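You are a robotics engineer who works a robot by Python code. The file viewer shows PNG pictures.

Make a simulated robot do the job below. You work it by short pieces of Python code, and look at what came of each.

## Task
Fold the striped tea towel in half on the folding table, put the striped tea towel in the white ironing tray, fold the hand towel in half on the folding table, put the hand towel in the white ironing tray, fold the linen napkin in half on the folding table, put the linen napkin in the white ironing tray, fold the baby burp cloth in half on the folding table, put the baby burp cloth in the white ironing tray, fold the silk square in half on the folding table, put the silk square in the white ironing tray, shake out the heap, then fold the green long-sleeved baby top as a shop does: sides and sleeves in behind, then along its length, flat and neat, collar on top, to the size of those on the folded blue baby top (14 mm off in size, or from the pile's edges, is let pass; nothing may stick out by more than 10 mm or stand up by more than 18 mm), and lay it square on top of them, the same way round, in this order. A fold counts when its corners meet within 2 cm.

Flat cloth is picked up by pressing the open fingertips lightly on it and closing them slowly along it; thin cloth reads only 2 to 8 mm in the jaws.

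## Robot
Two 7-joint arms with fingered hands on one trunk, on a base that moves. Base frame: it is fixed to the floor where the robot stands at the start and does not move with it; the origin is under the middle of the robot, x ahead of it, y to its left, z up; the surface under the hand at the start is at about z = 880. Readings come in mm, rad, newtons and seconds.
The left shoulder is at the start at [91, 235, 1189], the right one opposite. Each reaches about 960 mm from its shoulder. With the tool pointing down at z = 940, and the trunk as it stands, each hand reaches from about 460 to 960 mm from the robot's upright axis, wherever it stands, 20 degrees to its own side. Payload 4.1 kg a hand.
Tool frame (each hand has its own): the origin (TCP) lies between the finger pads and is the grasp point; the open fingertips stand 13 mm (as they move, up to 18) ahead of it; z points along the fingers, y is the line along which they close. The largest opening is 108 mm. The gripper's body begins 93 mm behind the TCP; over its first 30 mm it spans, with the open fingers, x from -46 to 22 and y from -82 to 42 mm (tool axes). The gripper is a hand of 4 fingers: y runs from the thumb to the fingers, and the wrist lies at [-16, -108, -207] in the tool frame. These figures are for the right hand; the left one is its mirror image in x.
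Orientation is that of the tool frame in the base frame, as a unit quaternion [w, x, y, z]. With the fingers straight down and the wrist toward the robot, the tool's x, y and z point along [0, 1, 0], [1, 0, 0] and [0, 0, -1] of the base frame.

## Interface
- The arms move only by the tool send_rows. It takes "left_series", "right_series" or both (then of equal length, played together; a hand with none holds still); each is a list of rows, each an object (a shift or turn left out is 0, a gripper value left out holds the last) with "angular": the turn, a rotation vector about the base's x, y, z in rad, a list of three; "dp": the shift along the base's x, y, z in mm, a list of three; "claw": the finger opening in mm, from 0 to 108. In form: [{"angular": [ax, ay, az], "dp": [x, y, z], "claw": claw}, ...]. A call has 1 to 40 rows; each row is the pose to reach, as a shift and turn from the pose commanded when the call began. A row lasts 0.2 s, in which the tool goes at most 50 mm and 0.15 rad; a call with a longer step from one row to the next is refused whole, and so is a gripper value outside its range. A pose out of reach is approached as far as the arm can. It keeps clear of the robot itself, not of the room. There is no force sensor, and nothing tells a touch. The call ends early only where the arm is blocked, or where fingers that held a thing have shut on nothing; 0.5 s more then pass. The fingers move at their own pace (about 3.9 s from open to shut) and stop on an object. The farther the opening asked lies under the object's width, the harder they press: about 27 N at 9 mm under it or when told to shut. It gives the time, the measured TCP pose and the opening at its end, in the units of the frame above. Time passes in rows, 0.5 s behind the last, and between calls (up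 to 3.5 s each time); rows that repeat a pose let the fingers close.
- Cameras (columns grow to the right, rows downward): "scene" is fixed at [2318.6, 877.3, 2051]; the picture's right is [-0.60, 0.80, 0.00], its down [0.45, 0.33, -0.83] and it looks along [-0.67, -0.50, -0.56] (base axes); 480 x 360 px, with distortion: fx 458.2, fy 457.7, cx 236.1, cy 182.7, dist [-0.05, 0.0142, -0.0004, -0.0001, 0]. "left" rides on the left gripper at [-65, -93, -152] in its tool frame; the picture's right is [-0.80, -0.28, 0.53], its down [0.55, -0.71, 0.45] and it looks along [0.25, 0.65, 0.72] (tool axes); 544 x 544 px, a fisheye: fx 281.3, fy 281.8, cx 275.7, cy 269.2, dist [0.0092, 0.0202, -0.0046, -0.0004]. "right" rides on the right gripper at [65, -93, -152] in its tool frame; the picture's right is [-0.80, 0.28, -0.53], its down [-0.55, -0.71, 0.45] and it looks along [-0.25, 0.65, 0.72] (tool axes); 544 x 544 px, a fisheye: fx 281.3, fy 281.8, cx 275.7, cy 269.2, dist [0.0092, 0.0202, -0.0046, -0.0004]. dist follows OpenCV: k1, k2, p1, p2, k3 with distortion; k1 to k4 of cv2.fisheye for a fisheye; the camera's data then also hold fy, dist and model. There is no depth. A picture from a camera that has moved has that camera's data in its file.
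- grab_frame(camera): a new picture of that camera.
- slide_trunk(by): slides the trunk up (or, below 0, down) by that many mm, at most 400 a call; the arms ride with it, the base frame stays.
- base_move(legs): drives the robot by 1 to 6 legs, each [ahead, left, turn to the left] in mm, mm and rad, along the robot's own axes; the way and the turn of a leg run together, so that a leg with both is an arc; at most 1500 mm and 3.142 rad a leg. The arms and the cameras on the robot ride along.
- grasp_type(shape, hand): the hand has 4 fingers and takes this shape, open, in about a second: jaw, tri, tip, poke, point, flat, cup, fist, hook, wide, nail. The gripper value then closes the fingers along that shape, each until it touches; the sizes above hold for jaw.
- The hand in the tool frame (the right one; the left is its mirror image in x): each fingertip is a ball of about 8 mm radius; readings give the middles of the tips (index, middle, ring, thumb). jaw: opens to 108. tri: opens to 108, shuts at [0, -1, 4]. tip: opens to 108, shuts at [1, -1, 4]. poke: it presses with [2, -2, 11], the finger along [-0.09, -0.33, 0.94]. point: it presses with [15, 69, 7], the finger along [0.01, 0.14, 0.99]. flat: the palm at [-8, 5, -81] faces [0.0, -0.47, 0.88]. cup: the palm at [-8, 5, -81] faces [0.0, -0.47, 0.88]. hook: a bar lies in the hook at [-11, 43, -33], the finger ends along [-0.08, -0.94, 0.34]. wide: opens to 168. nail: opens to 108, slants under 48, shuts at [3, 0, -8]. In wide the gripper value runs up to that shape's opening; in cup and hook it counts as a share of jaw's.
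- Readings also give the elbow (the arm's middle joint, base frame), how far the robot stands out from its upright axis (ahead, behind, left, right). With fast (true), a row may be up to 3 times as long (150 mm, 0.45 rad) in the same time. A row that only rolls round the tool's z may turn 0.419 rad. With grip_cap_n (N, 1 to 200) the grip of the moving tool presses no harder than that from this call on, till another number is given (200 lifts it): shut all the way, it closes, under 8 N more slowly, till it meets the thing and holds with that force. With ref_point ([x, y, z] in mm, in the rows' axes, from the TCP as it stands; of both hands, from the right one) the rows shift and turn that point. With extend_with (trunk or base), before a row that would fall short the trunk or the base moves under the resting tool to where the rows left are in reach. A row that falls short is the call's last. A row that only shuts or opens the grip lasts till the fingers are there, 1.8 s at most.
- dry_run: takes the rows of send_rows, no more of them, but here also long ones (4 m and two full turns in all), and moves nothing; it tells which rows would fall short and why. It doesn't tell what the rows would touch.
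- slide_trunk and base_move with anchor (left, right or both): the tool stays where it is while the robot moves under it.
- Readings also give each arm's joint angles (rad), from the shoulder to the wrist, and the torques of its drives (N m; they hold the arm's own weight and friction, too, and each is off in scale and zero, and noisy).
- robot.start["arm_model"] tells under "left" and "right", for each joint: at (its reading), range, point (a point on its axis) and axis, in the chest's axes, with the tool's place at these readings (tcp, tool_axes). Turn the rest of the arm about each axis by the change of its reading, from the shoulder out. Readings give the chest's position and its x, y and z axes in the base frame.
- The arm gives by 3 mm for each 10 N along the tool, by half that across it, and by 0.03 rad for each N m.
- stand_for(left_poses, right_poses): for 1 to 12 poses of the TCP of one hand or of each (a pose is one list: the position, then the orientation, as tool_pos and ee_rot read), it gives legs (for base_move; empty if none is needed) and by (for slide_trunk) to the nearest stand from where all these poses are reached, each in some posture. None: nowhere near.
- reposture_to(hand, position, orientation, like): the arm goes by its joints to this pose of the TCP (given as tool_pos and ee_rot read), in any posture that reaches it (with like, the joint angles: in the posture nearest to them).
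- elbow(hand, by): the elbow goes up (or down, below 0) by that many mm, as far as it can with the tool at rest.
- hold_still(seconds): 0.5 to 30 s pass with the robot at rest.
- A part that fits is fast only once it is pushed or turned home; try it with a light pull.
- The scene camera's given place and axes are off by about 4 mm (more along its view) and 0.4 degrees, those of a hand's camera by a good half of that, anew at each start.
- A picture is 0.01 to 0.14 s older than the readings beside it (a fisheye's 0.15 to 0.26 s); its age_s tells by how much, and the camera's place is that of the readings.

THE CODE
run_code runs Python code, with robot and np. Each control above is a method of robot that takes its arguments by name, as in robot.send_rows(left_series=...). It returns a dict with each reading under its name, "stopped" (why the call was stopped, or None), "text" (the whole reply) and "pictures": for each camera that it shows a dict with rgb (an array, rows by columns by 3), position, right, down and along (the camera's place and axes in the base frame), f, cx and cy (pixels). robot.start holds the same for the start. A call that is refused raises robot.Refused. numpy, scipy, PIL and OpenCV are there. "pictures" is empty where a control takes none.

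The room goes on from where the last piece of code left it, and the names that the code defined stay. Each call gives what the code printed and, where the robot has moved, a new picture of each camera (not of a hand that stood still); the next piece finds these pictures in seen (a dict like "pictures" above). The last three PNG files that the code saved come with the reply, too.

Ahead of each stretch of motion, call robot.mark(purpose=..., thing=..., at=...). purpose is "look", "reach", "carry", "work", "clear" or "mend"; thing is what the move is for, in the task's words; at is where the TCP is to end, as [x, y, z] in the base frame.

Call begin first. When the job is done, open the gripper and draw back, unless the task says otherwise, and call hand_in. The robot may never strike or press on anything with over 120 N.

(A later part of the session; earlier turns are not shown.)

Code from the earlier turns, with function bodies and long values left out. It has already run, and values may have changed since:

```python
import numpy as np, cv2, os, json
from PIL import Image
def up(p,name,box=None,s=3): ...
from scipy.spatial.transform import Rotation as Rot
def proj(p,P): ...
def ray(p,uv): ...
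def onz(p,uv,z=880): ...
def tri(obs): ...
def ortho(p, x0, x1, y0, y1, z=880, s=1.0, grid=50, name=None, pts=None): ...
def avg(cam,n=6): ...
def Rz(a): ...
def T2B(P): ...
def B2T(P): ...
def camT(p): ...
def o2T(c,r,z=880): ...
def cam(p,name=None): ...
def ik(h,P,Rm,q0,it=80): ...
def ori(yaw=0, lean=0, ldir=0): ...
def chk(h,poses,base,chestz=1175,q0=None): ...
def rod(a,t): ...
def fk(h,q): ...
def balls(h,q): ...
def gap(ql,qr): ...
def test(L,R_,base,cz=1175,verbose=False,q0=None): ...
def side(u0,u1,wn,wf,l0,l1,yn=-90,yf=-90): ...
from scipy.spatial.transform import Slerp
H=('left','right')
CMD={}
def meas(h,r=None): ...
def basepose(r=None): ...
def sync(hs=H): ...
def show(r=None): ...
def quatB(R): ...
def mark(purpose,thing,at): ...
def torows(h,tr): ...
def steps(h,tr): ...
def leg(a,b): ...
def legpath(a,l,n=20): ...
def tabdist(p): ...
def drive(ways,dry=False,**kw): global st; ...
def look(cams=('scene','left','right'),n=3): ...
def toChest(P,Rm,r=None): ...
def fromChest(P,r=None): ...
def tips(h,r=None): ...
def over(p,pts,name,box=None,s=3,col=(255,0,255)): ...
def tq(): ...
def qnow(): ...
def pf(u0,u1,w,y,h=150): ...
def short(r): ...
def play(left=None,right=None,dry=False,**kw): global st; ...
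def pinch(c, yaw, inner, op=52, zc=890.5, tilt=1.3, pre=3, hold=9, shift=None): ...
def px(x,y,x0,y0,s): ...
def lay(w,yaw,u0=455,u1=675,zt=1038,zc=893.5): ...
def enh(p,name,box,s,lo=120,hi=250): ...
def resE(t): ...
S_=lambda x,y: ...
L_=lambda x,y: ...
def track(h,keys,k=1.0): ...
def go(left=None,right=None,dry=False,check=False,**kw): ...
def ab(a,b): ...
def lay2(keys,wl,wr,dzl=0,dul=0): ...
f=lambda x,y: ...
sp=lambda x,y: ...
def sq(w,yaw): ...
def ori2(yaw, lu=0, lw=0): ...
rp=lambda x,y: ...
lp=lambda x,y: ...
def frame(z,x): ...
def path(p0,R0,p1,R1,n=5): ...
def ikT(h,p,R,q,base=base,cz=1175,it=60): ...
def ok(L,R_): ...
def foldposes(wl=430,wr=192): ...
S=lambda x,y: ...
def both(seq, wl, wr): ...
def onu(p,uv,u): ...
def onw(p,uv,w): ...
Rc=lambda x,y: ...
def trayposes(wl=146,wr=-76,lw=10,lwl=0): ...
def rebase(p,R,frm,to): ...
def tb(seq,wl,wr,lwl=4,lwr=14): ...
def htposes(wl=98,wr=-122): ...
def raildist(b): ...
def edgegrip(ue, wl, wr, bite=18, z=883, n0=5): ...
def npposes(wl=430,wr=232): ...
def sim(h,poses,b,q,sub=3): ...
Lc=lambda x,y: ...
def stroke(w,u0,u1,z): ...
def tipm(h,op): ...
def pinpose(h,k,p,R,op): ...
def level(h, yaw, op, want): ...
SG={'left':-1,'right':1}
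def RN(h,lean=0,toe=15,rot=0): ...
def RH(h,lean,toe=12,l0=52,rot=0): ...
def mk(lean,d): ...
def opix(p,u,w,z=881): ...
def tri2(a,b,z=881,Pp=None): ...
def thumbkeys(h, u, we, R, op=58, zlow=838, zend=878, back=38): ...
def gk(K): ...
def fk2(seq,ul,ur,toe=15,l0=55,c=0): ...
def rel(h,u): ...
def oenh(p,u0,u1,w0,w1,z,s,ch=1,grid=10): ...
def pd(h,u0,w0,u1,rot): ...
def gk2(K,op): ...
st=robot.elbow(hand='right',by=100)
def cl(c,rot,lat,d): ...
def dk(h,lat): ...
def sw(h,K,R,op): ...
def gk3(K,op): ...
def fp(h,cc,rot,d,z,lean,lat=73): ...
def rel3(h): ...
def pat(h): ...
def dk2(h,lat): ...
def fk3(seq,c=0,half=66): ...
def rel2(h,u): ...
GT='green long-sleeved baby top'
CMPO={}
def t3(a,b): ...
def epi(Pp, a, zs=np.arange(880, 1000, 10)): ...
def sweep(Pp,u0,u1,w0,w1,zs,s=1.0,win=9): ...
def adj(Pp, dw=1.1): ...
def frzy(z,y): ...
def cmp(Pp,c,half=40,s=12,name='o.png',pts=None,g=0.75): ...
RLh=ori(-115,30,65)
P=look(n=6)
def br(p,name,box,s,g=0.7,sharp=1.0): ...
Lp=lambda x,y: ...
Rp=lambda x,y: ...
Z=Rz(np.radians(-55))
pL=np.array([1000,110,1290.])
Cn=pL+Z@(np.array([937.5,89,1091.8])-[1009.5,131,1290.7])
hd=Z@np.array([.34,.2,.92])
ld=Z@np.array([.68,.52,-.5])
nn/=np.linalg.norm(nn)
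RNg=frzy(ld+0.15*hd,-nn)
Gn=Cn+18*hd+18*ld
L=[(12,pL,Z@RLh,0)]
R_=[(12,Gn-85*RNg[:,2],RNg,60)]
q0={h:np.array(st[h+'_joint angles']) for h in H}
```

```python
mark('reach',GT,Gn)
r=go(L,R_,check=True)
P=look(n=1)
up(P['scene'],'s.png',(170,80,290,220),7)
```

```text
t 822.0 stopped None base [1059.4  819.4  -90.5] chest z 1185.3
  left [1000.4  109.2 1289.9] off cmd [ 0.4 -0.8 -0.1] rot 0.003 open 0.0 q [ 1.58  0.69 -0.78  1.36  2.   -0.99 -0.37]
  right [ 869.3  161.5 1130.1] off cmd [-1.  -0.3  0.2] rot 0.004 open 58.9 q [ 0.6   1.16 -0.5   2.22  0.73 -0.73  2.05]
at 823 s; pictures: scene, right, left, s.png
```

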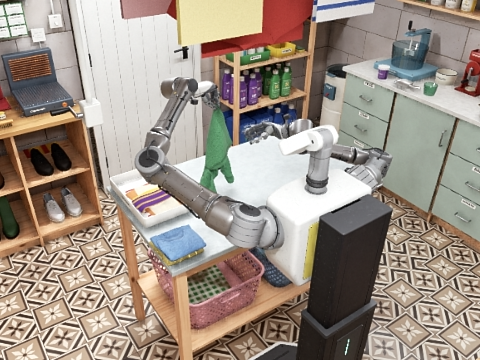

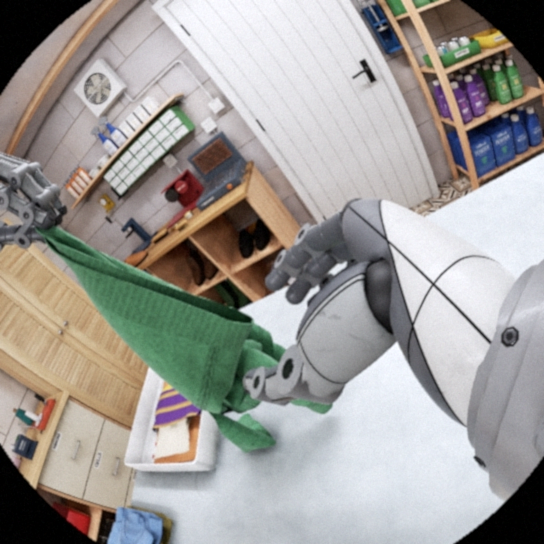

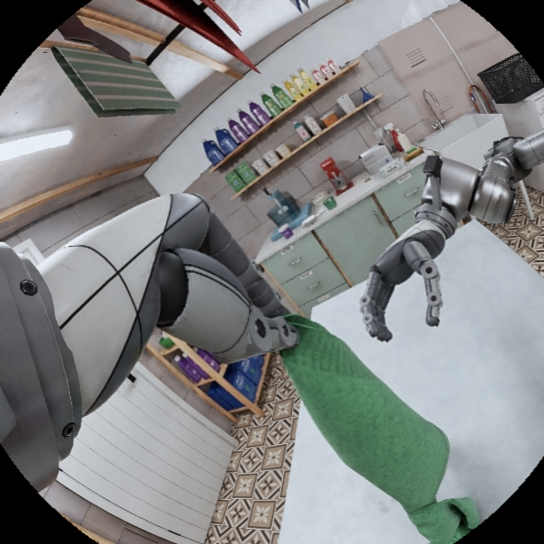

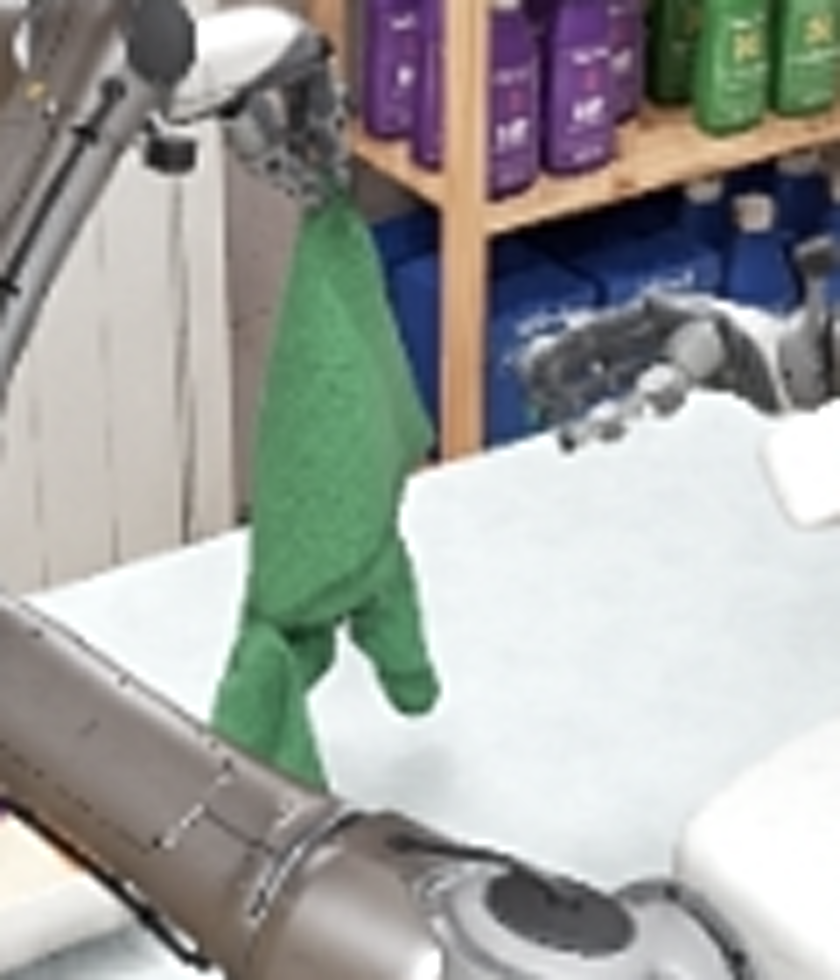

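```python
P=look(n=4)
up(P['left'],'l.png',s=2); up(P['right'],'r.png',s=2)
cmp(P,Gn,half=70,s=6,pts=[Cn,Gn],g=0.6)
```

```text
at 823 s; pictures: l.png, r.png, o.png
```

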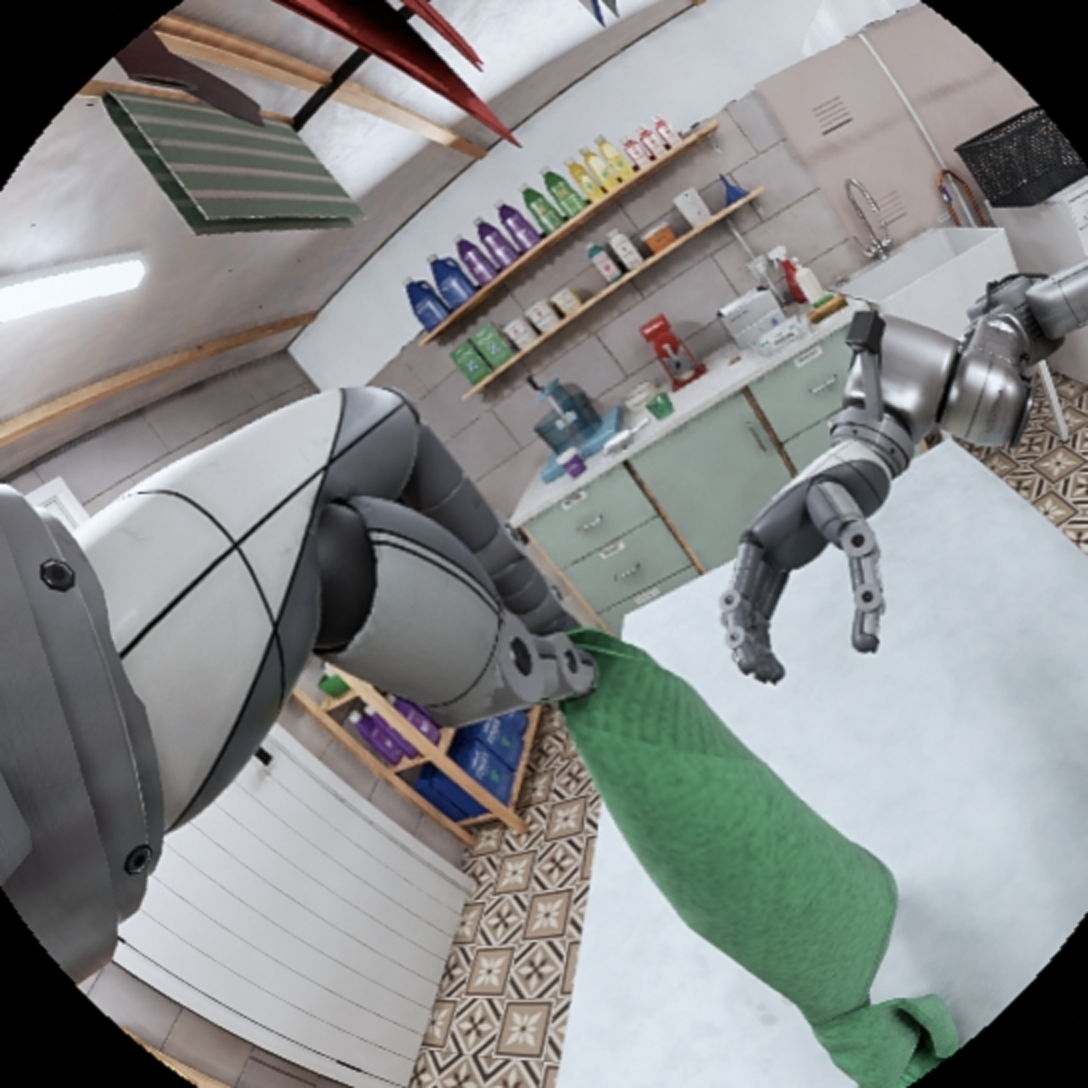

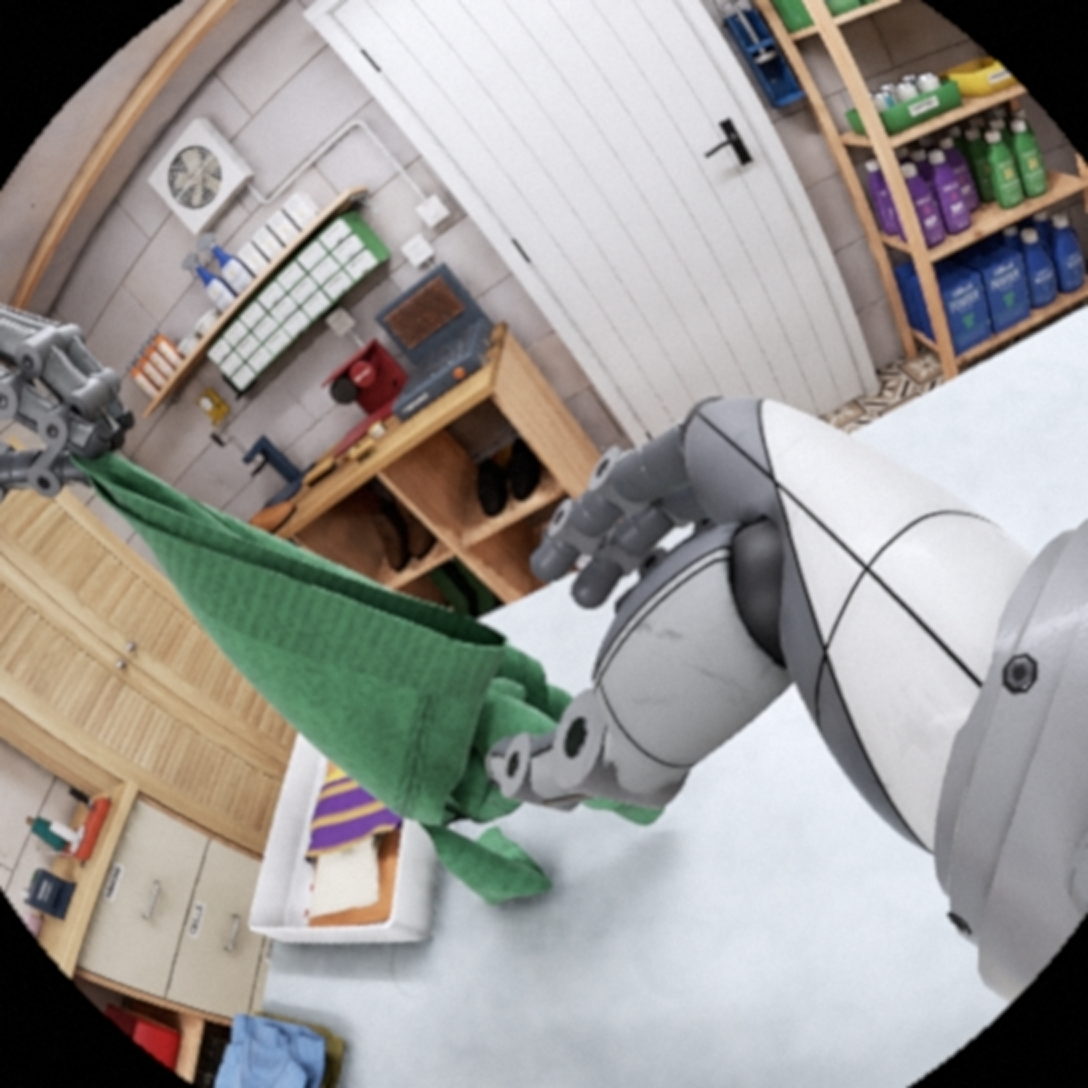

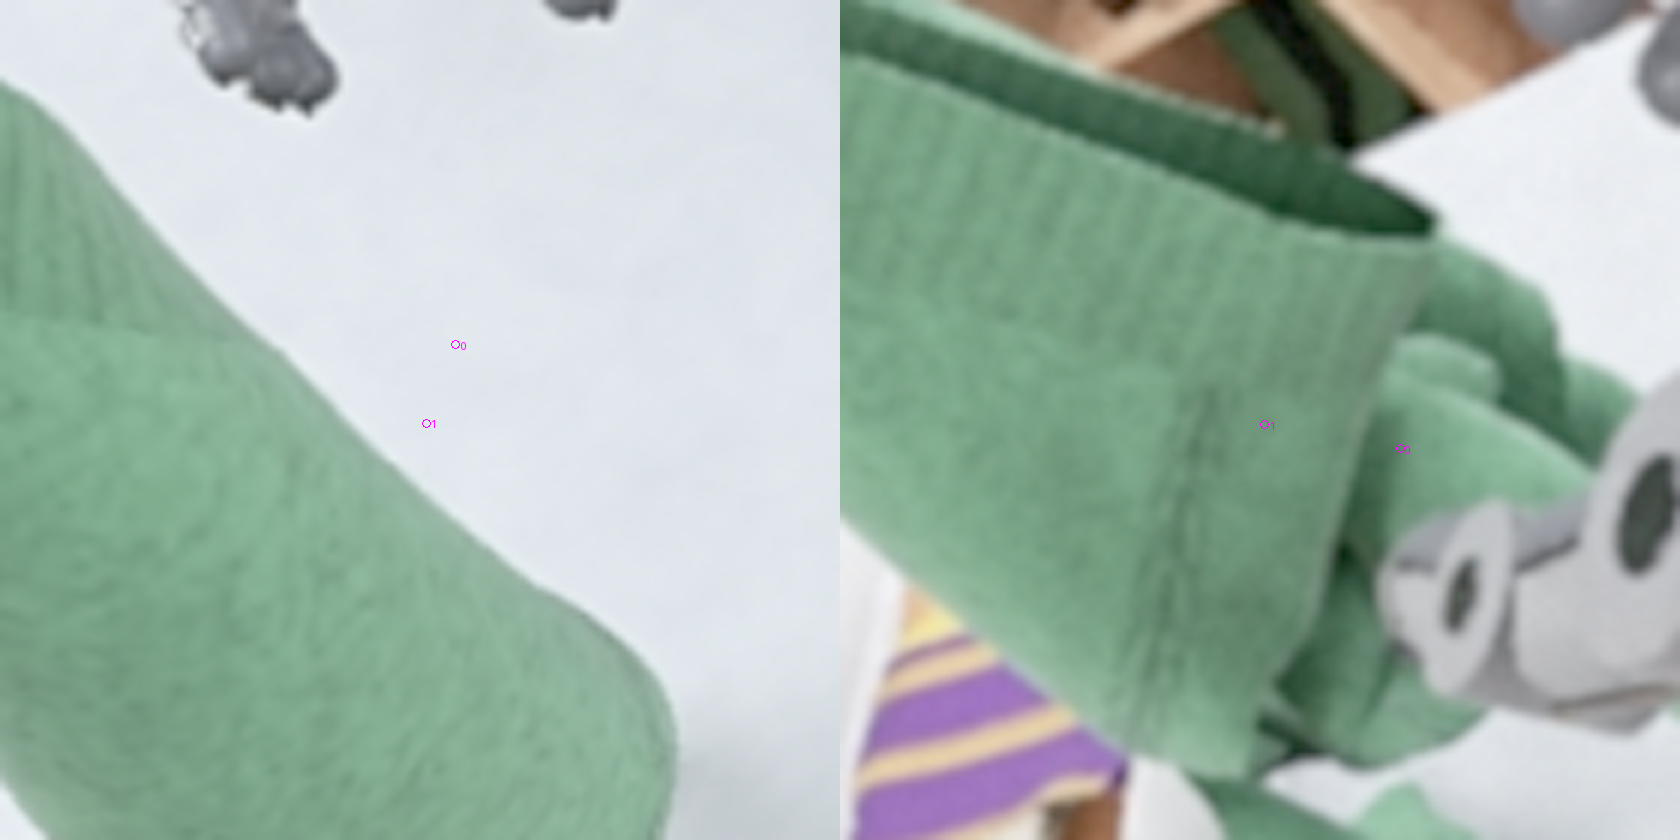

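```python
up(P['scene'],'s.png',(200,110,260,190),12)
Rr_=lambda x,y:(P['right'],px(x-CMPO['W'],y,*CMPO['right']))
print(tri([Rr_(1440,228),(P['scene'],px(432,440,170,80,7))]))
ry=ray(P['right'],Rr_(1440,228)[1])[0]; o=np.array(P['right']['position'])
for t in np.arange(230,300,10): X=o+ry*t; print(t,np.round(X),np.round(np.linalg.norm(X-[1001,108,1286])))
```

```text
(array([ 920.06085565,  102.35461822, 1091.02000611]), [1.2, 1.2])
230 [ 898.  132. 1116.] 200.0
240 [ 903.  126. 1110.] 202.0
250 [ 908.  119. 1105.] 204.0
260 [ 913.  113. 1099.] 207.0
270 [ 918.  106. 1093.] 210.0
280 [ 923.  100. 1087.] 214.0
290 [ 927.   93. 1081.] 218.0
at 823 s; pictures: s.png
```

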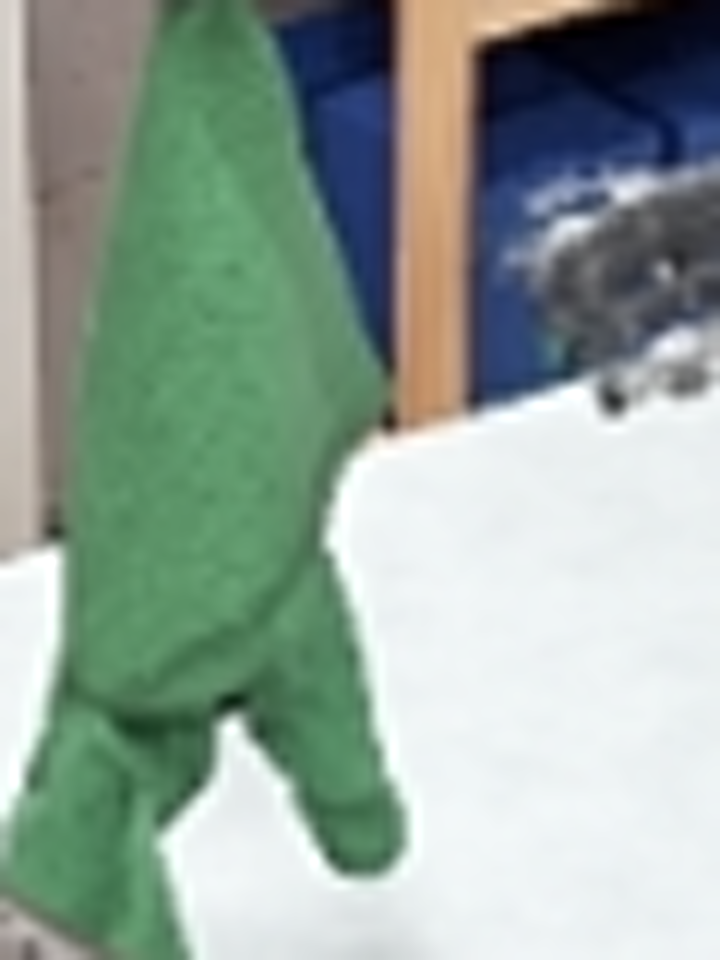

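```python
Cn=np.array([920,103,1091.]); ld=np.array([.84,.17,-.5]); hd=np.array([.38,.03,.92]); nn=np.array([-.12,.99,0])
Gn=Cn+17*ld+17*hd
RNg=frzy((.88,-.04,-.45),-nn); TN=Gn-4*RNg[:,2]
R_=[(4,TN-50*RNg[:,2],RNg,52),(4,TN,None,52)]
print(ok(None,R_))
mark('reach',GT,TN)
r=go(None,R_,check=True)
P=look(n=3)
cmp(P,Gn,half=70,s=6,pts=[Cn,Gn],g=0.6); up(P['scene'],'s.png',(200,110,260,190),12)
```

```text
OK
t 825.5 stopped None base [1059.4  819.4  -90.5] chest z 1185.8
  left [ 999.9  109.6 1289.9] off cmd [-0.1 -0.4 -0.1] rot 0.003 open 0.0 q [ 1.58  0.7  -0.78  1.37  1.99 -0.99 -0.37]
  right [ 936.3  106.4 1100.1] off cmd [-0.9 -0.2  0.1] rot 0.004 open 52.3 q [ 0.91  1.08 -0.81  1.94  1.16 -0.48  1.48]
at 826 s; pictures: scene, right, o.png, s.png
```

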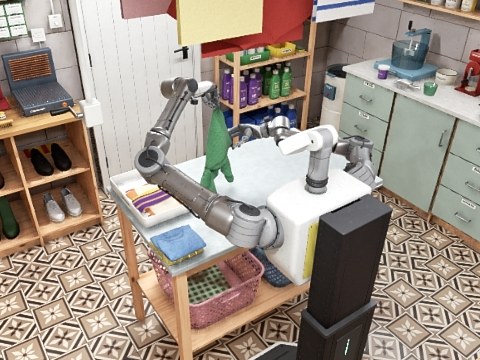

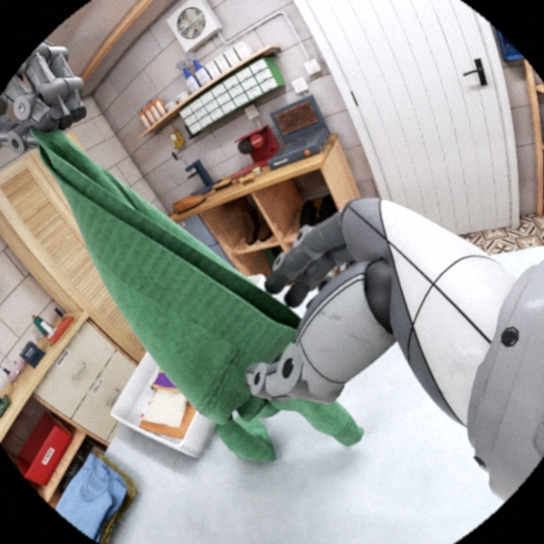

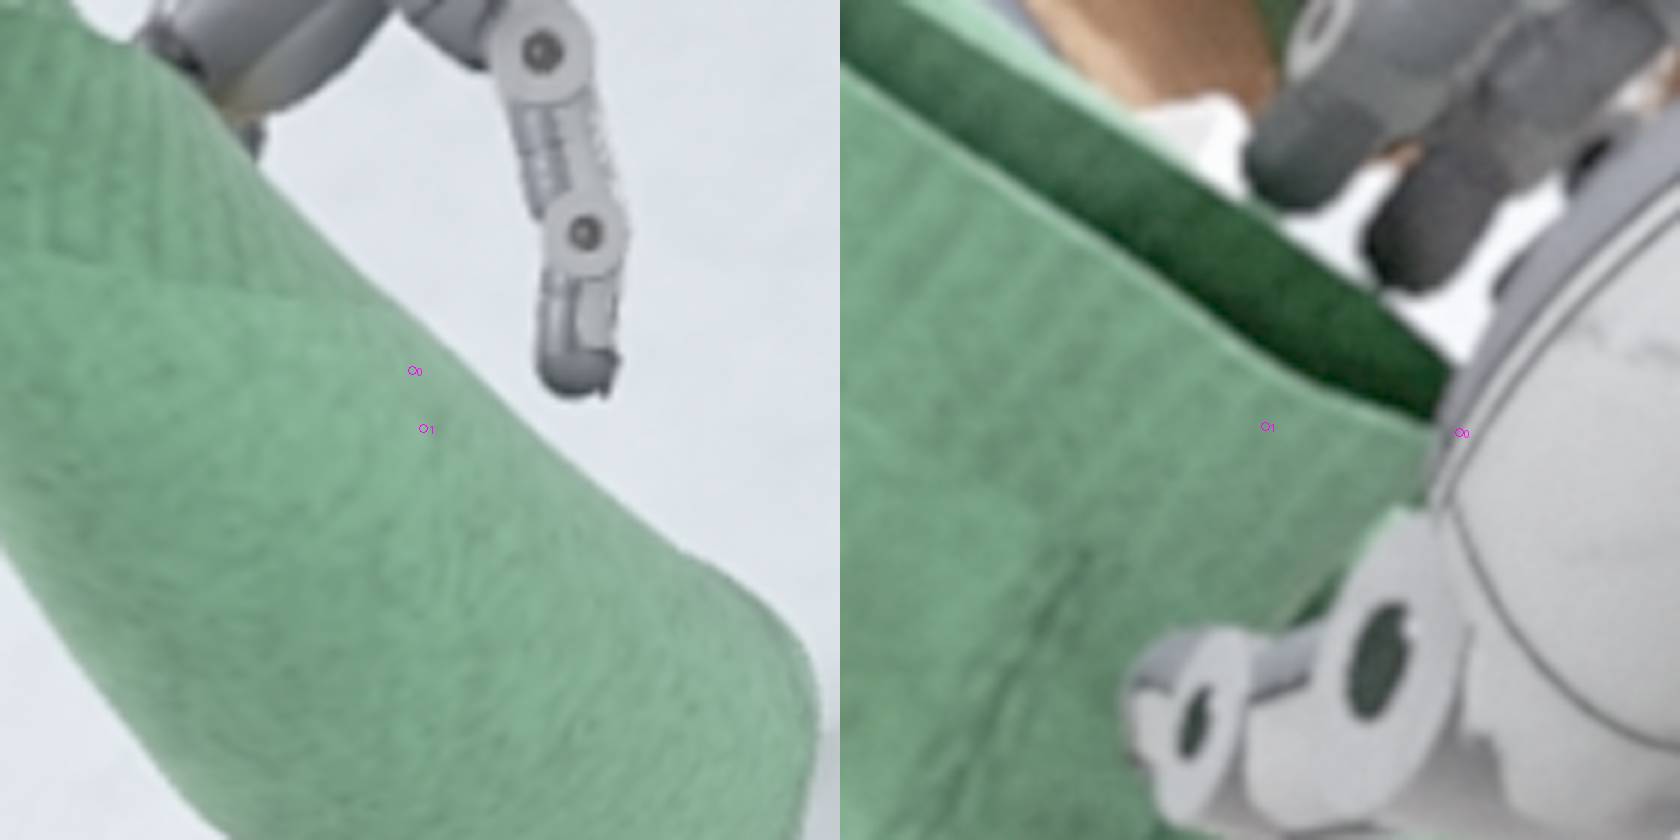

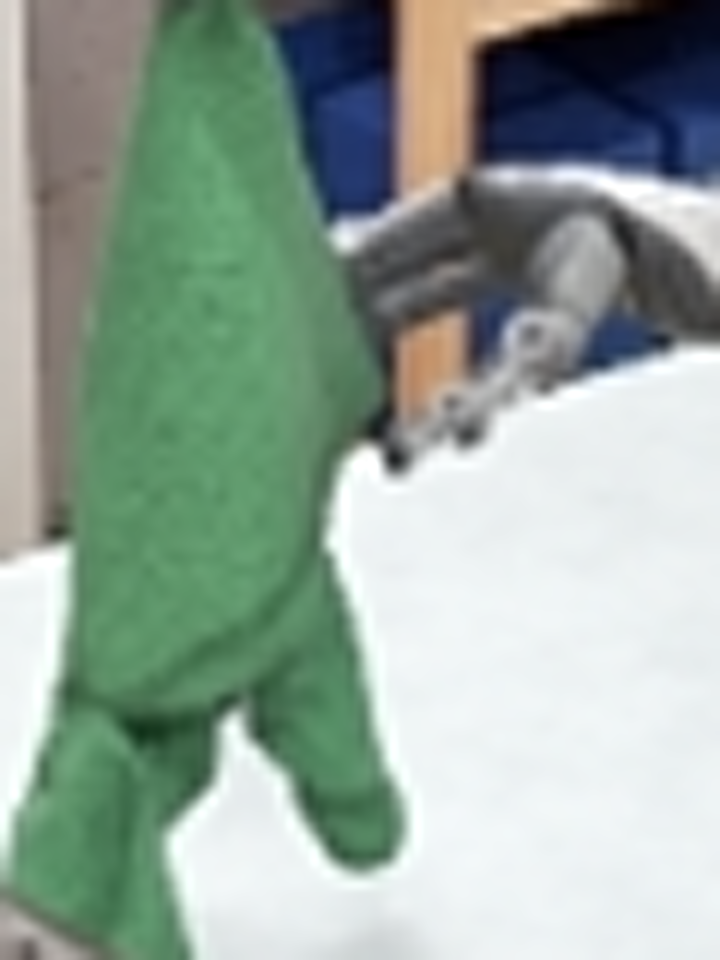

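```python
def RG(h,lean,splay=0,toe=0,rot=0):
    # natural pose: yaw -90, top of the hand leaning outward by splay, toe-in about the vertical, then leaning toward the robot
    R=Rot.from_rotvec([0,-SG[h]*np.radians(splay),0]).as_matrix()@ori(-90+SG[h]*toe)
    return Rz(np.radians(rot))@Rot.from_rotvec([-np.radians(lean),0,0]).as_matrix()@R
mark('reach',GT,TN)
r=go(None,[(1,None,None,0),(9,TN+[0,-5,0],None,0),(3,None,None,0)],grip_cap_n=18)
pl0=CMD['left'][0]; pr0=CMD['right'][0]; print('distance',np.linalg.norm(pl0-pr0))
L=[];R_=[]
a0=np.arctan2(pl0[2]-pr0[2],pl0[0]-pr0[0]); c0=(pl0+pr0)/2; c1=np.array([900,150,1320.])
sl=Slerp([0,1],Rot.from_matrix([CMD['left'][1],RG('left',30,25,5)])); sr=Slerp([0,1],Rot.from_matrix([CMD['right'][1],RG('right',30,15,5)]))
for t in(0.25,0.5,0.75,1):
    a=a0*(1-t); c=c0+(c1-c0)*t; d=(198-8*t)/2*np.array([np.cos(a),0,np.sin(a)])
    L.append((4,c+d,sl(t).as_matrix(),0)); R_.append((4,c-d,sr(t).as_matrix(),0))
mark('work',GT,L[-1][1])
r=go(L,R_,check=True)
```

```text
t 831.4 stopped None base [1059.4  819.4  -90.5] chest z 1185.4
  left [ 999.9  109.4 1289.9] off cmd [-0.1 -0.6 -0.1] rot 0.003 open 0.0 q [ 1.58  0.7  -0.78  1.37  1.99 -0.99 -0.37]
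  right [ 936.6  101.5 1100.3] off cmd [-0.6 -0.   0.3] rot 0.004 open 0.0 q [ 0.93  1.09 -0.83  1.92  1.17 -0.47  1.47]
distance 200.33145301930816
t 835.9 stopped None base [1059.4  819.4  -90.5] chest z 1185.2
  left [ 995.1  150.4 1320. ] off cmd [0.1 0.4 0. ] rot 0.005 open 0.0 q [ 1.66  0.77 -1.05  2.    0.69 -1.28  1.63]
  right [ 804.1  150.2 1320. ] off cmd [-0.9  0.2 -0. ] rot 0.008 open 0.0 q [ 1.36  1.45 -0.81  2.12  1.08 -1.    1.14]
at 836 s; pictures: scene, right, left
```

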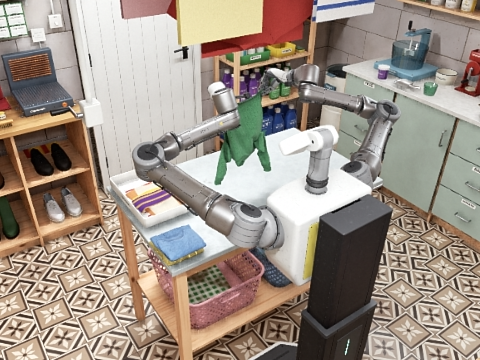

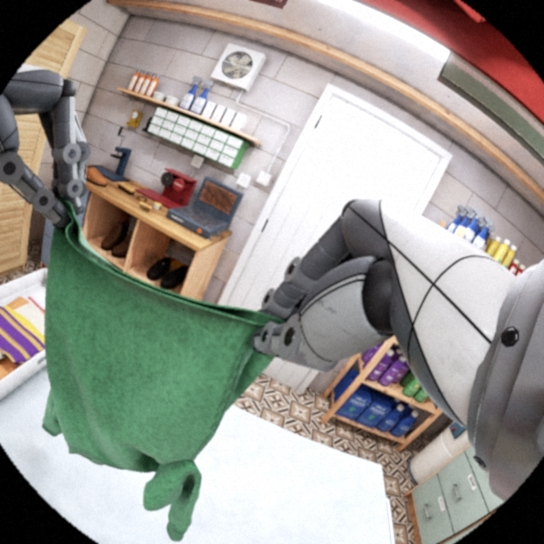

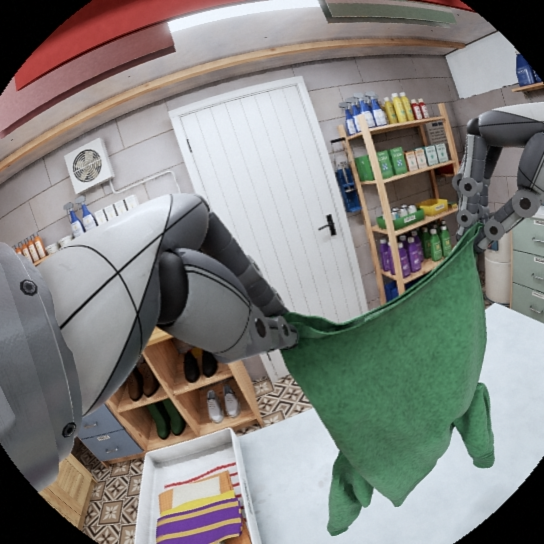

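```python
P=look(n=3)
up(P['left'],'l.png',s=2); up(P['right'],'r.png',s=2); up(P['scene'],'s.png',(170,60,330,220),6)
```

```text
at 841 s; pictures: l.png, r.png, s.png
```

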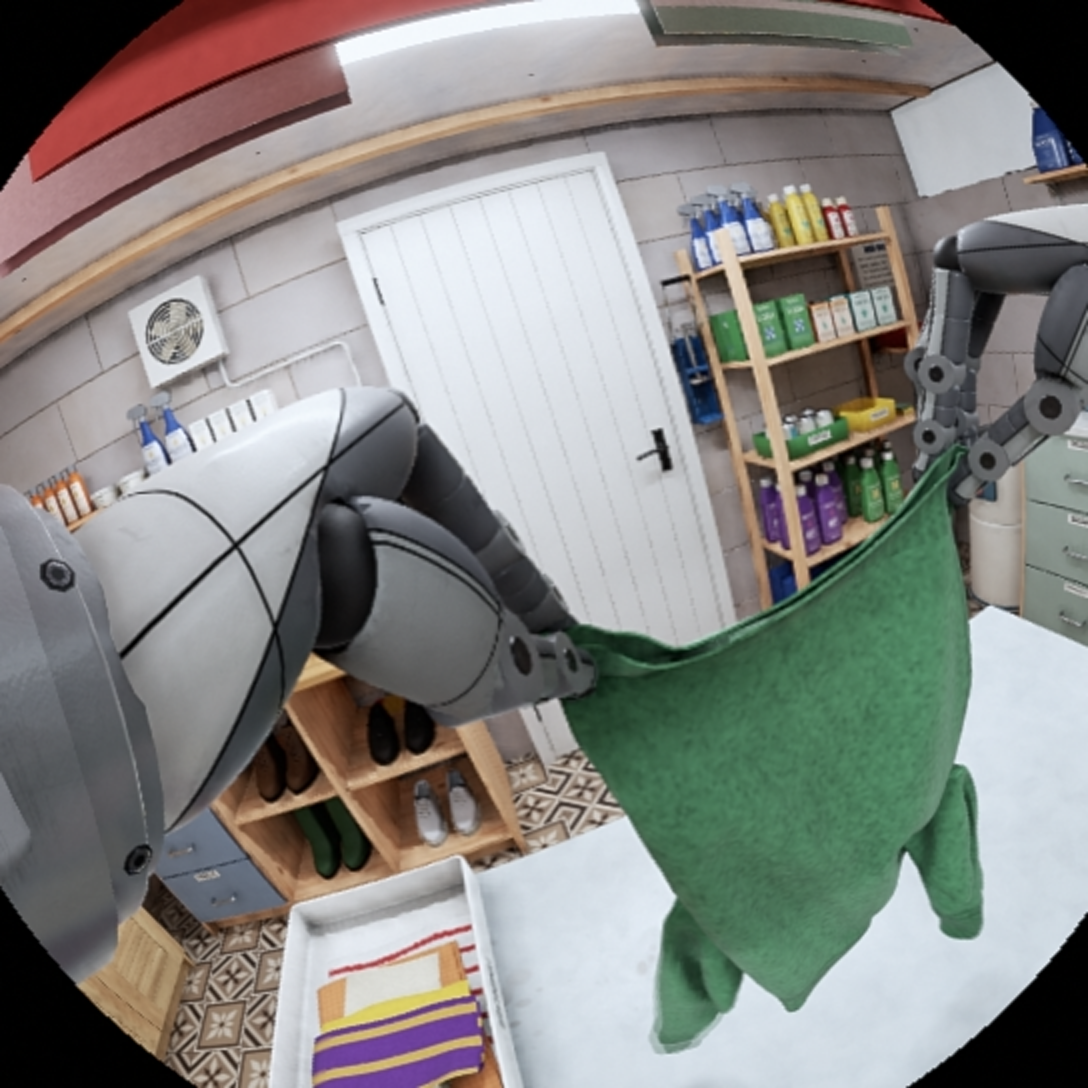

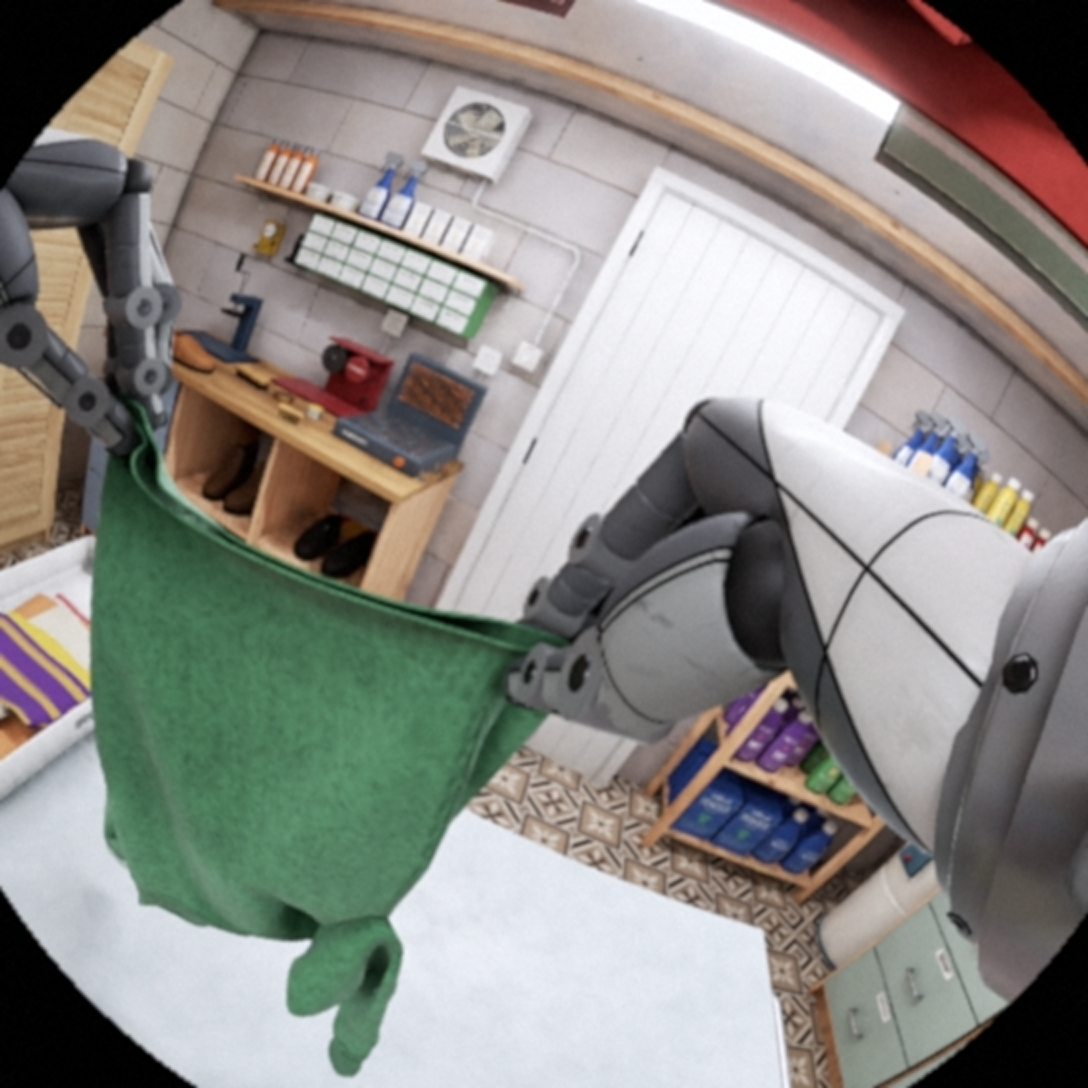

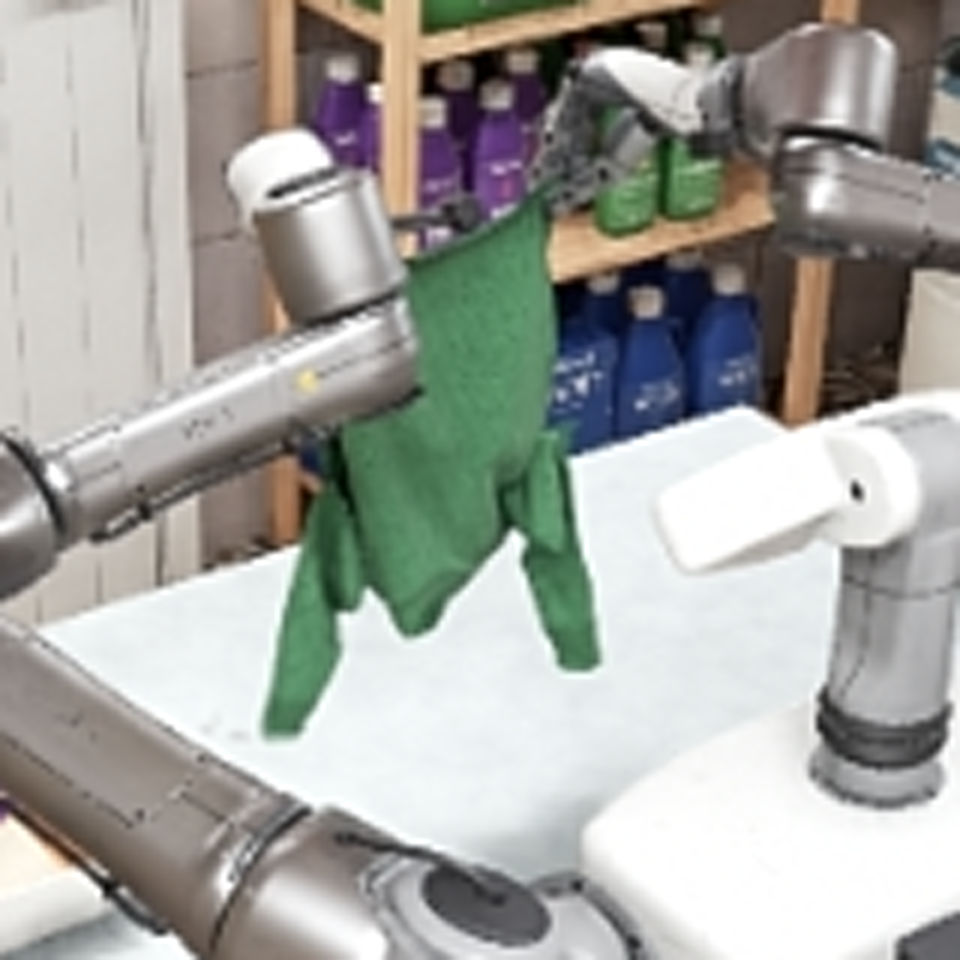

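```python
import inspect
P=look()
print(P.keys())
from PIL import Image
Image.fromarray(P['scene']['rgb']).resize((1440,1080),Image.LANCZOS).save('s.png')
Image.fromarray(P['left']['rgb']).resize((1088,1088),Image.LANCZOS).save('l.png')
Image.fromarray(P['right']['rgb']).resize((1088,1088),Image.LANCZOS).save('r.png')
```

```text
dict_keys(['scene', 'left', 'right'])
at 841 s; pictures: s.png, l.png, r.png
```

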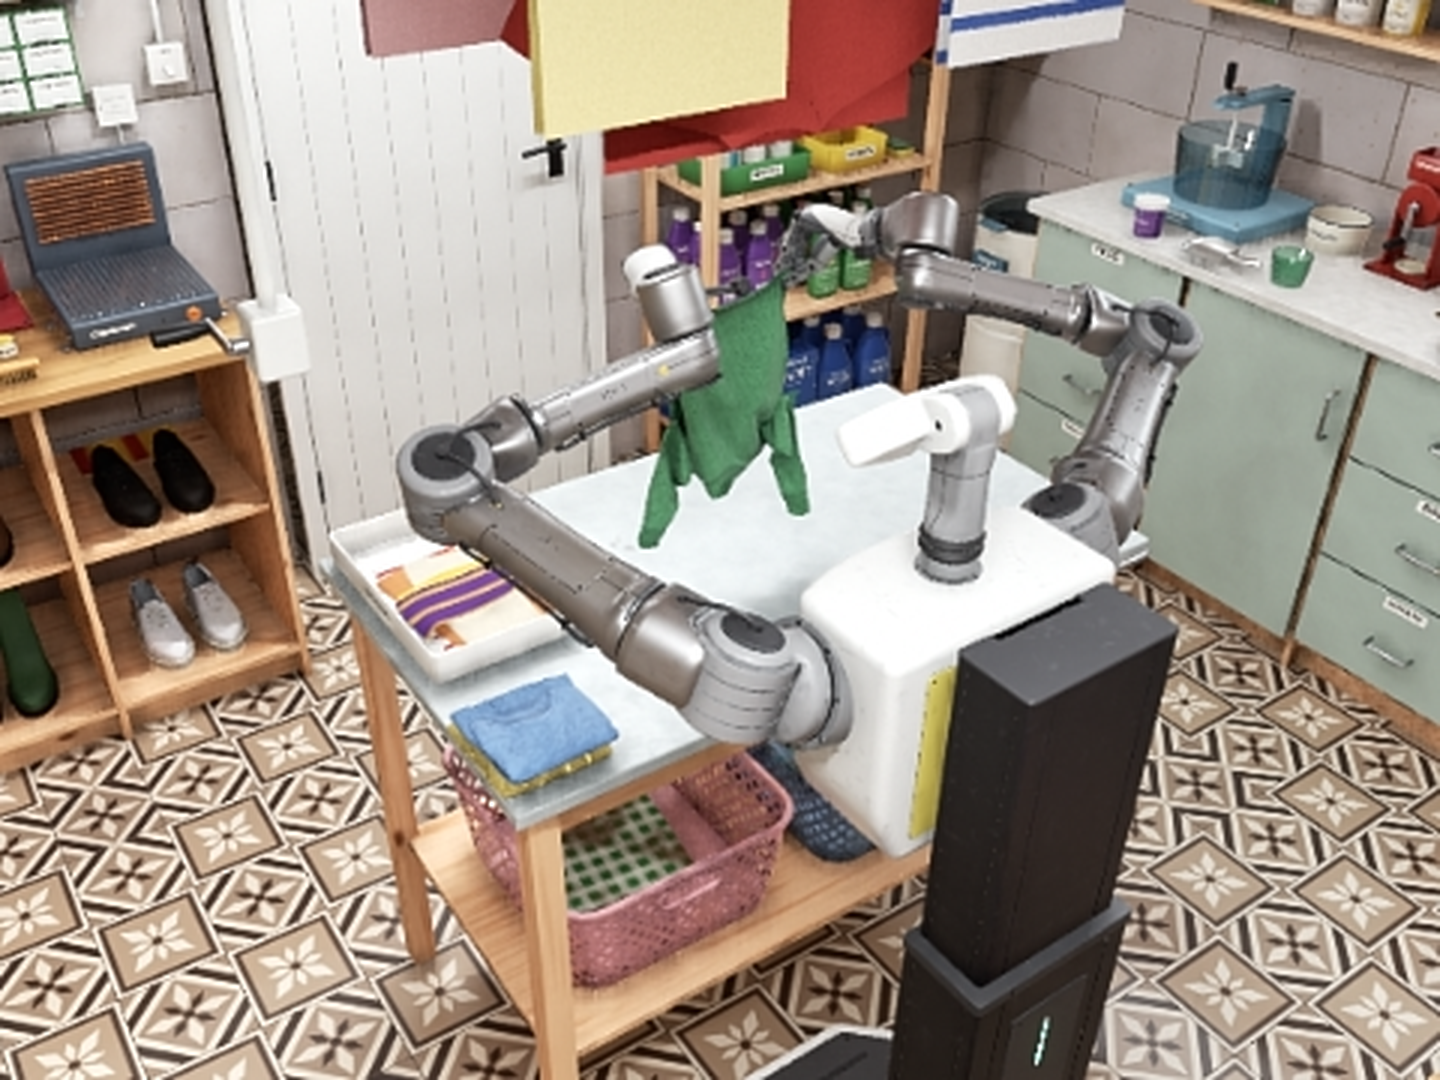

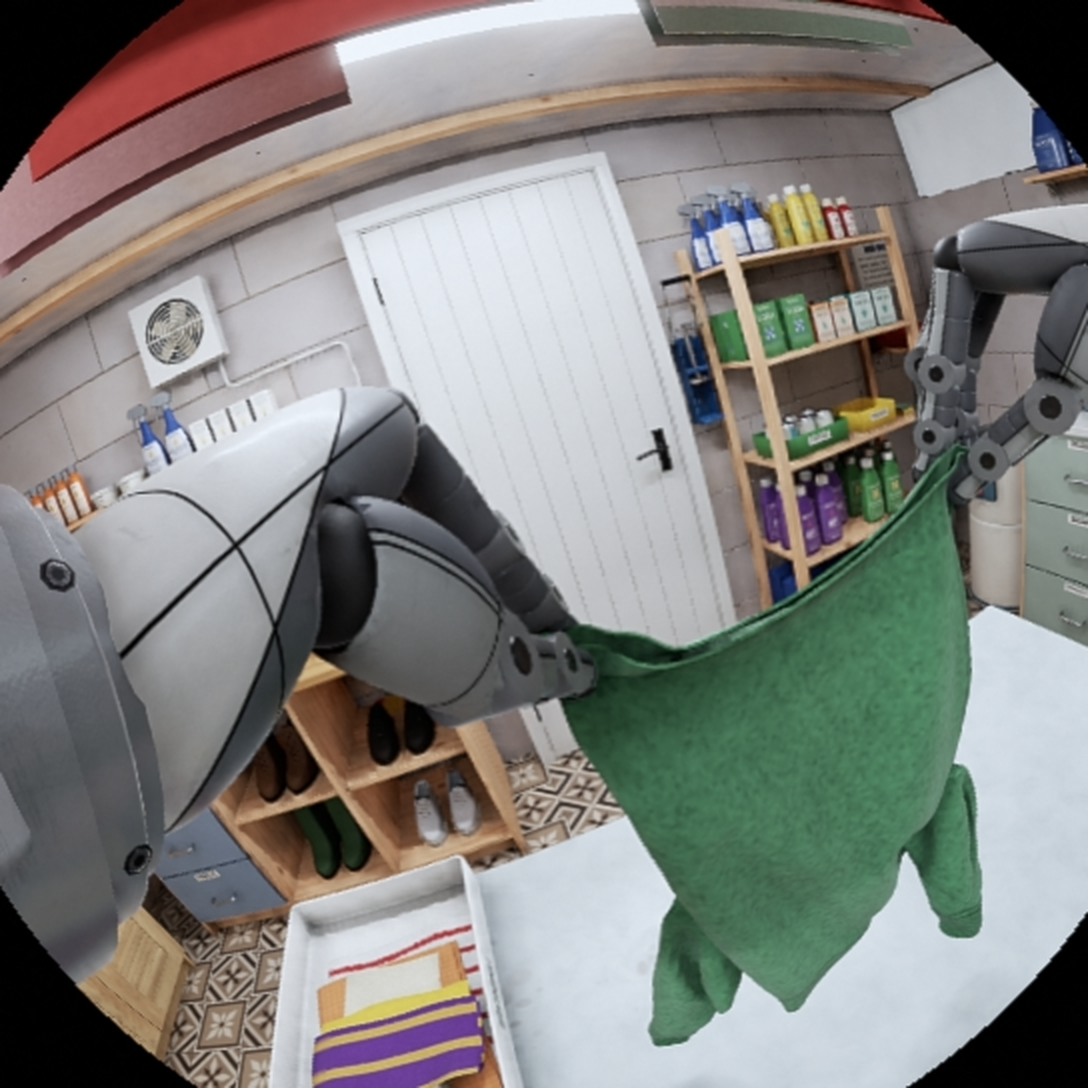

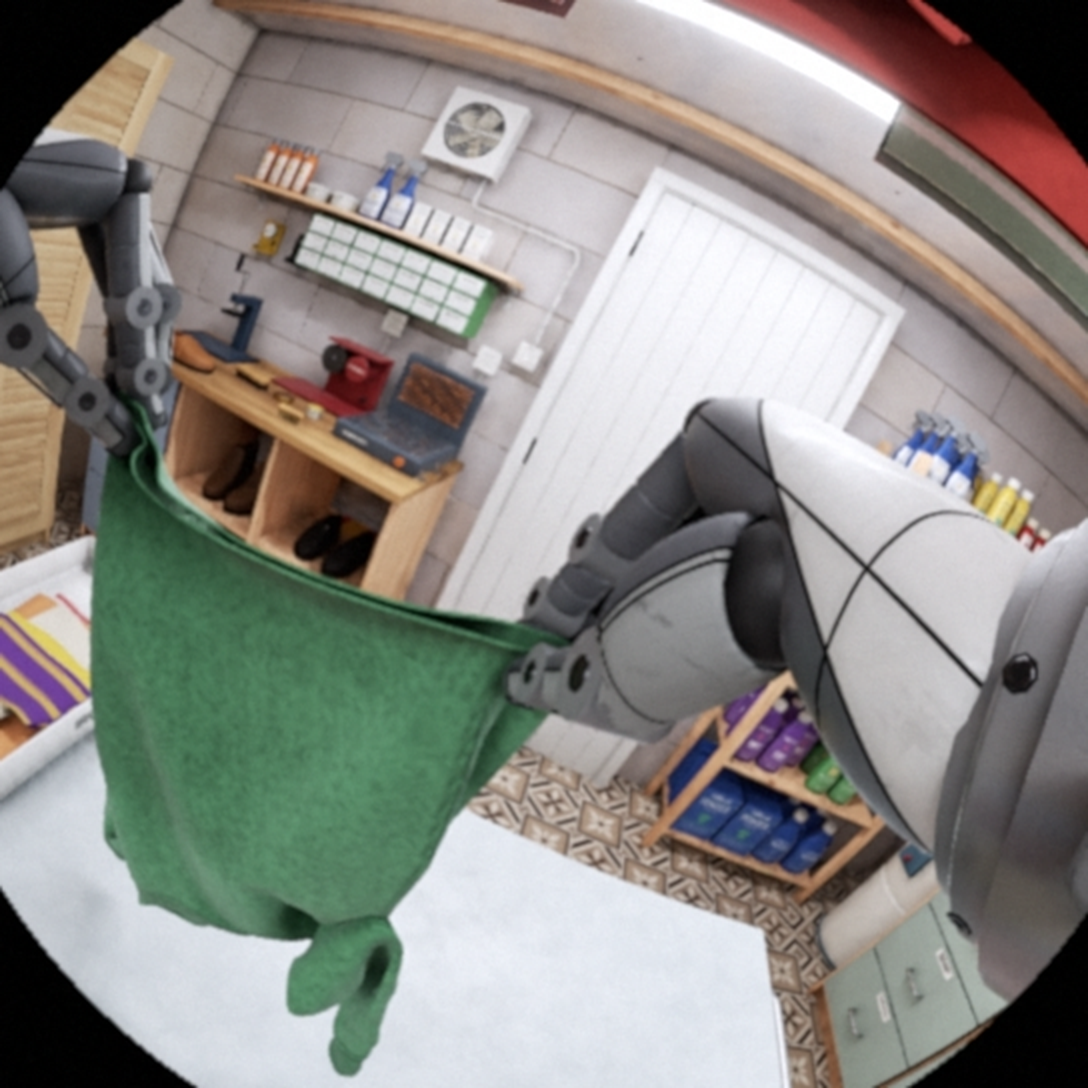

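```python
sync()
print(CMD['left'][0] if isinstance(CMD['left'],(list,tuple)) else CMD['left'])
show()
mark('work','the heap (green long-sleeved baby top)',(900,150,1320))
seq=[(0,25),(0,25),(-25,-65),(-25,-65),(25,30),(25,30),(-25,-65),(-25,-65),(25,30),(25,30),(-25,-65),(-25,-65),(0,10),(0,10)]
Lk=[(1,np.array([993,150+dw,1320+dz]),None,None) for dw,dz in seq]
Rk=[(1,np.array([807,150+dw,1320+dz]),None,None) for dw,dz in seq]
```

```text
[ 995.0935078   150.42101164 1320.        ]
t 835.9 stopped None base [1059.4  819.4  -90.5] chest z 1185.2
  left [ 995.1  150.4 1320. ] off cmd [0. 0. 0.] rot 0.000 open 0.0 q [ 1.66  0.77 -1.05  2.    0.69 -1.28  1.63]
  right [ 804.1  150.2 1320. ] off cmd [0. 0. 0.] rot 0.000 open 0.0 q [ 1.36  1.45 -0.81  2.12  1.08 -1.    1.14]
at 841 s; pictures: none, as the robot has not moved
```

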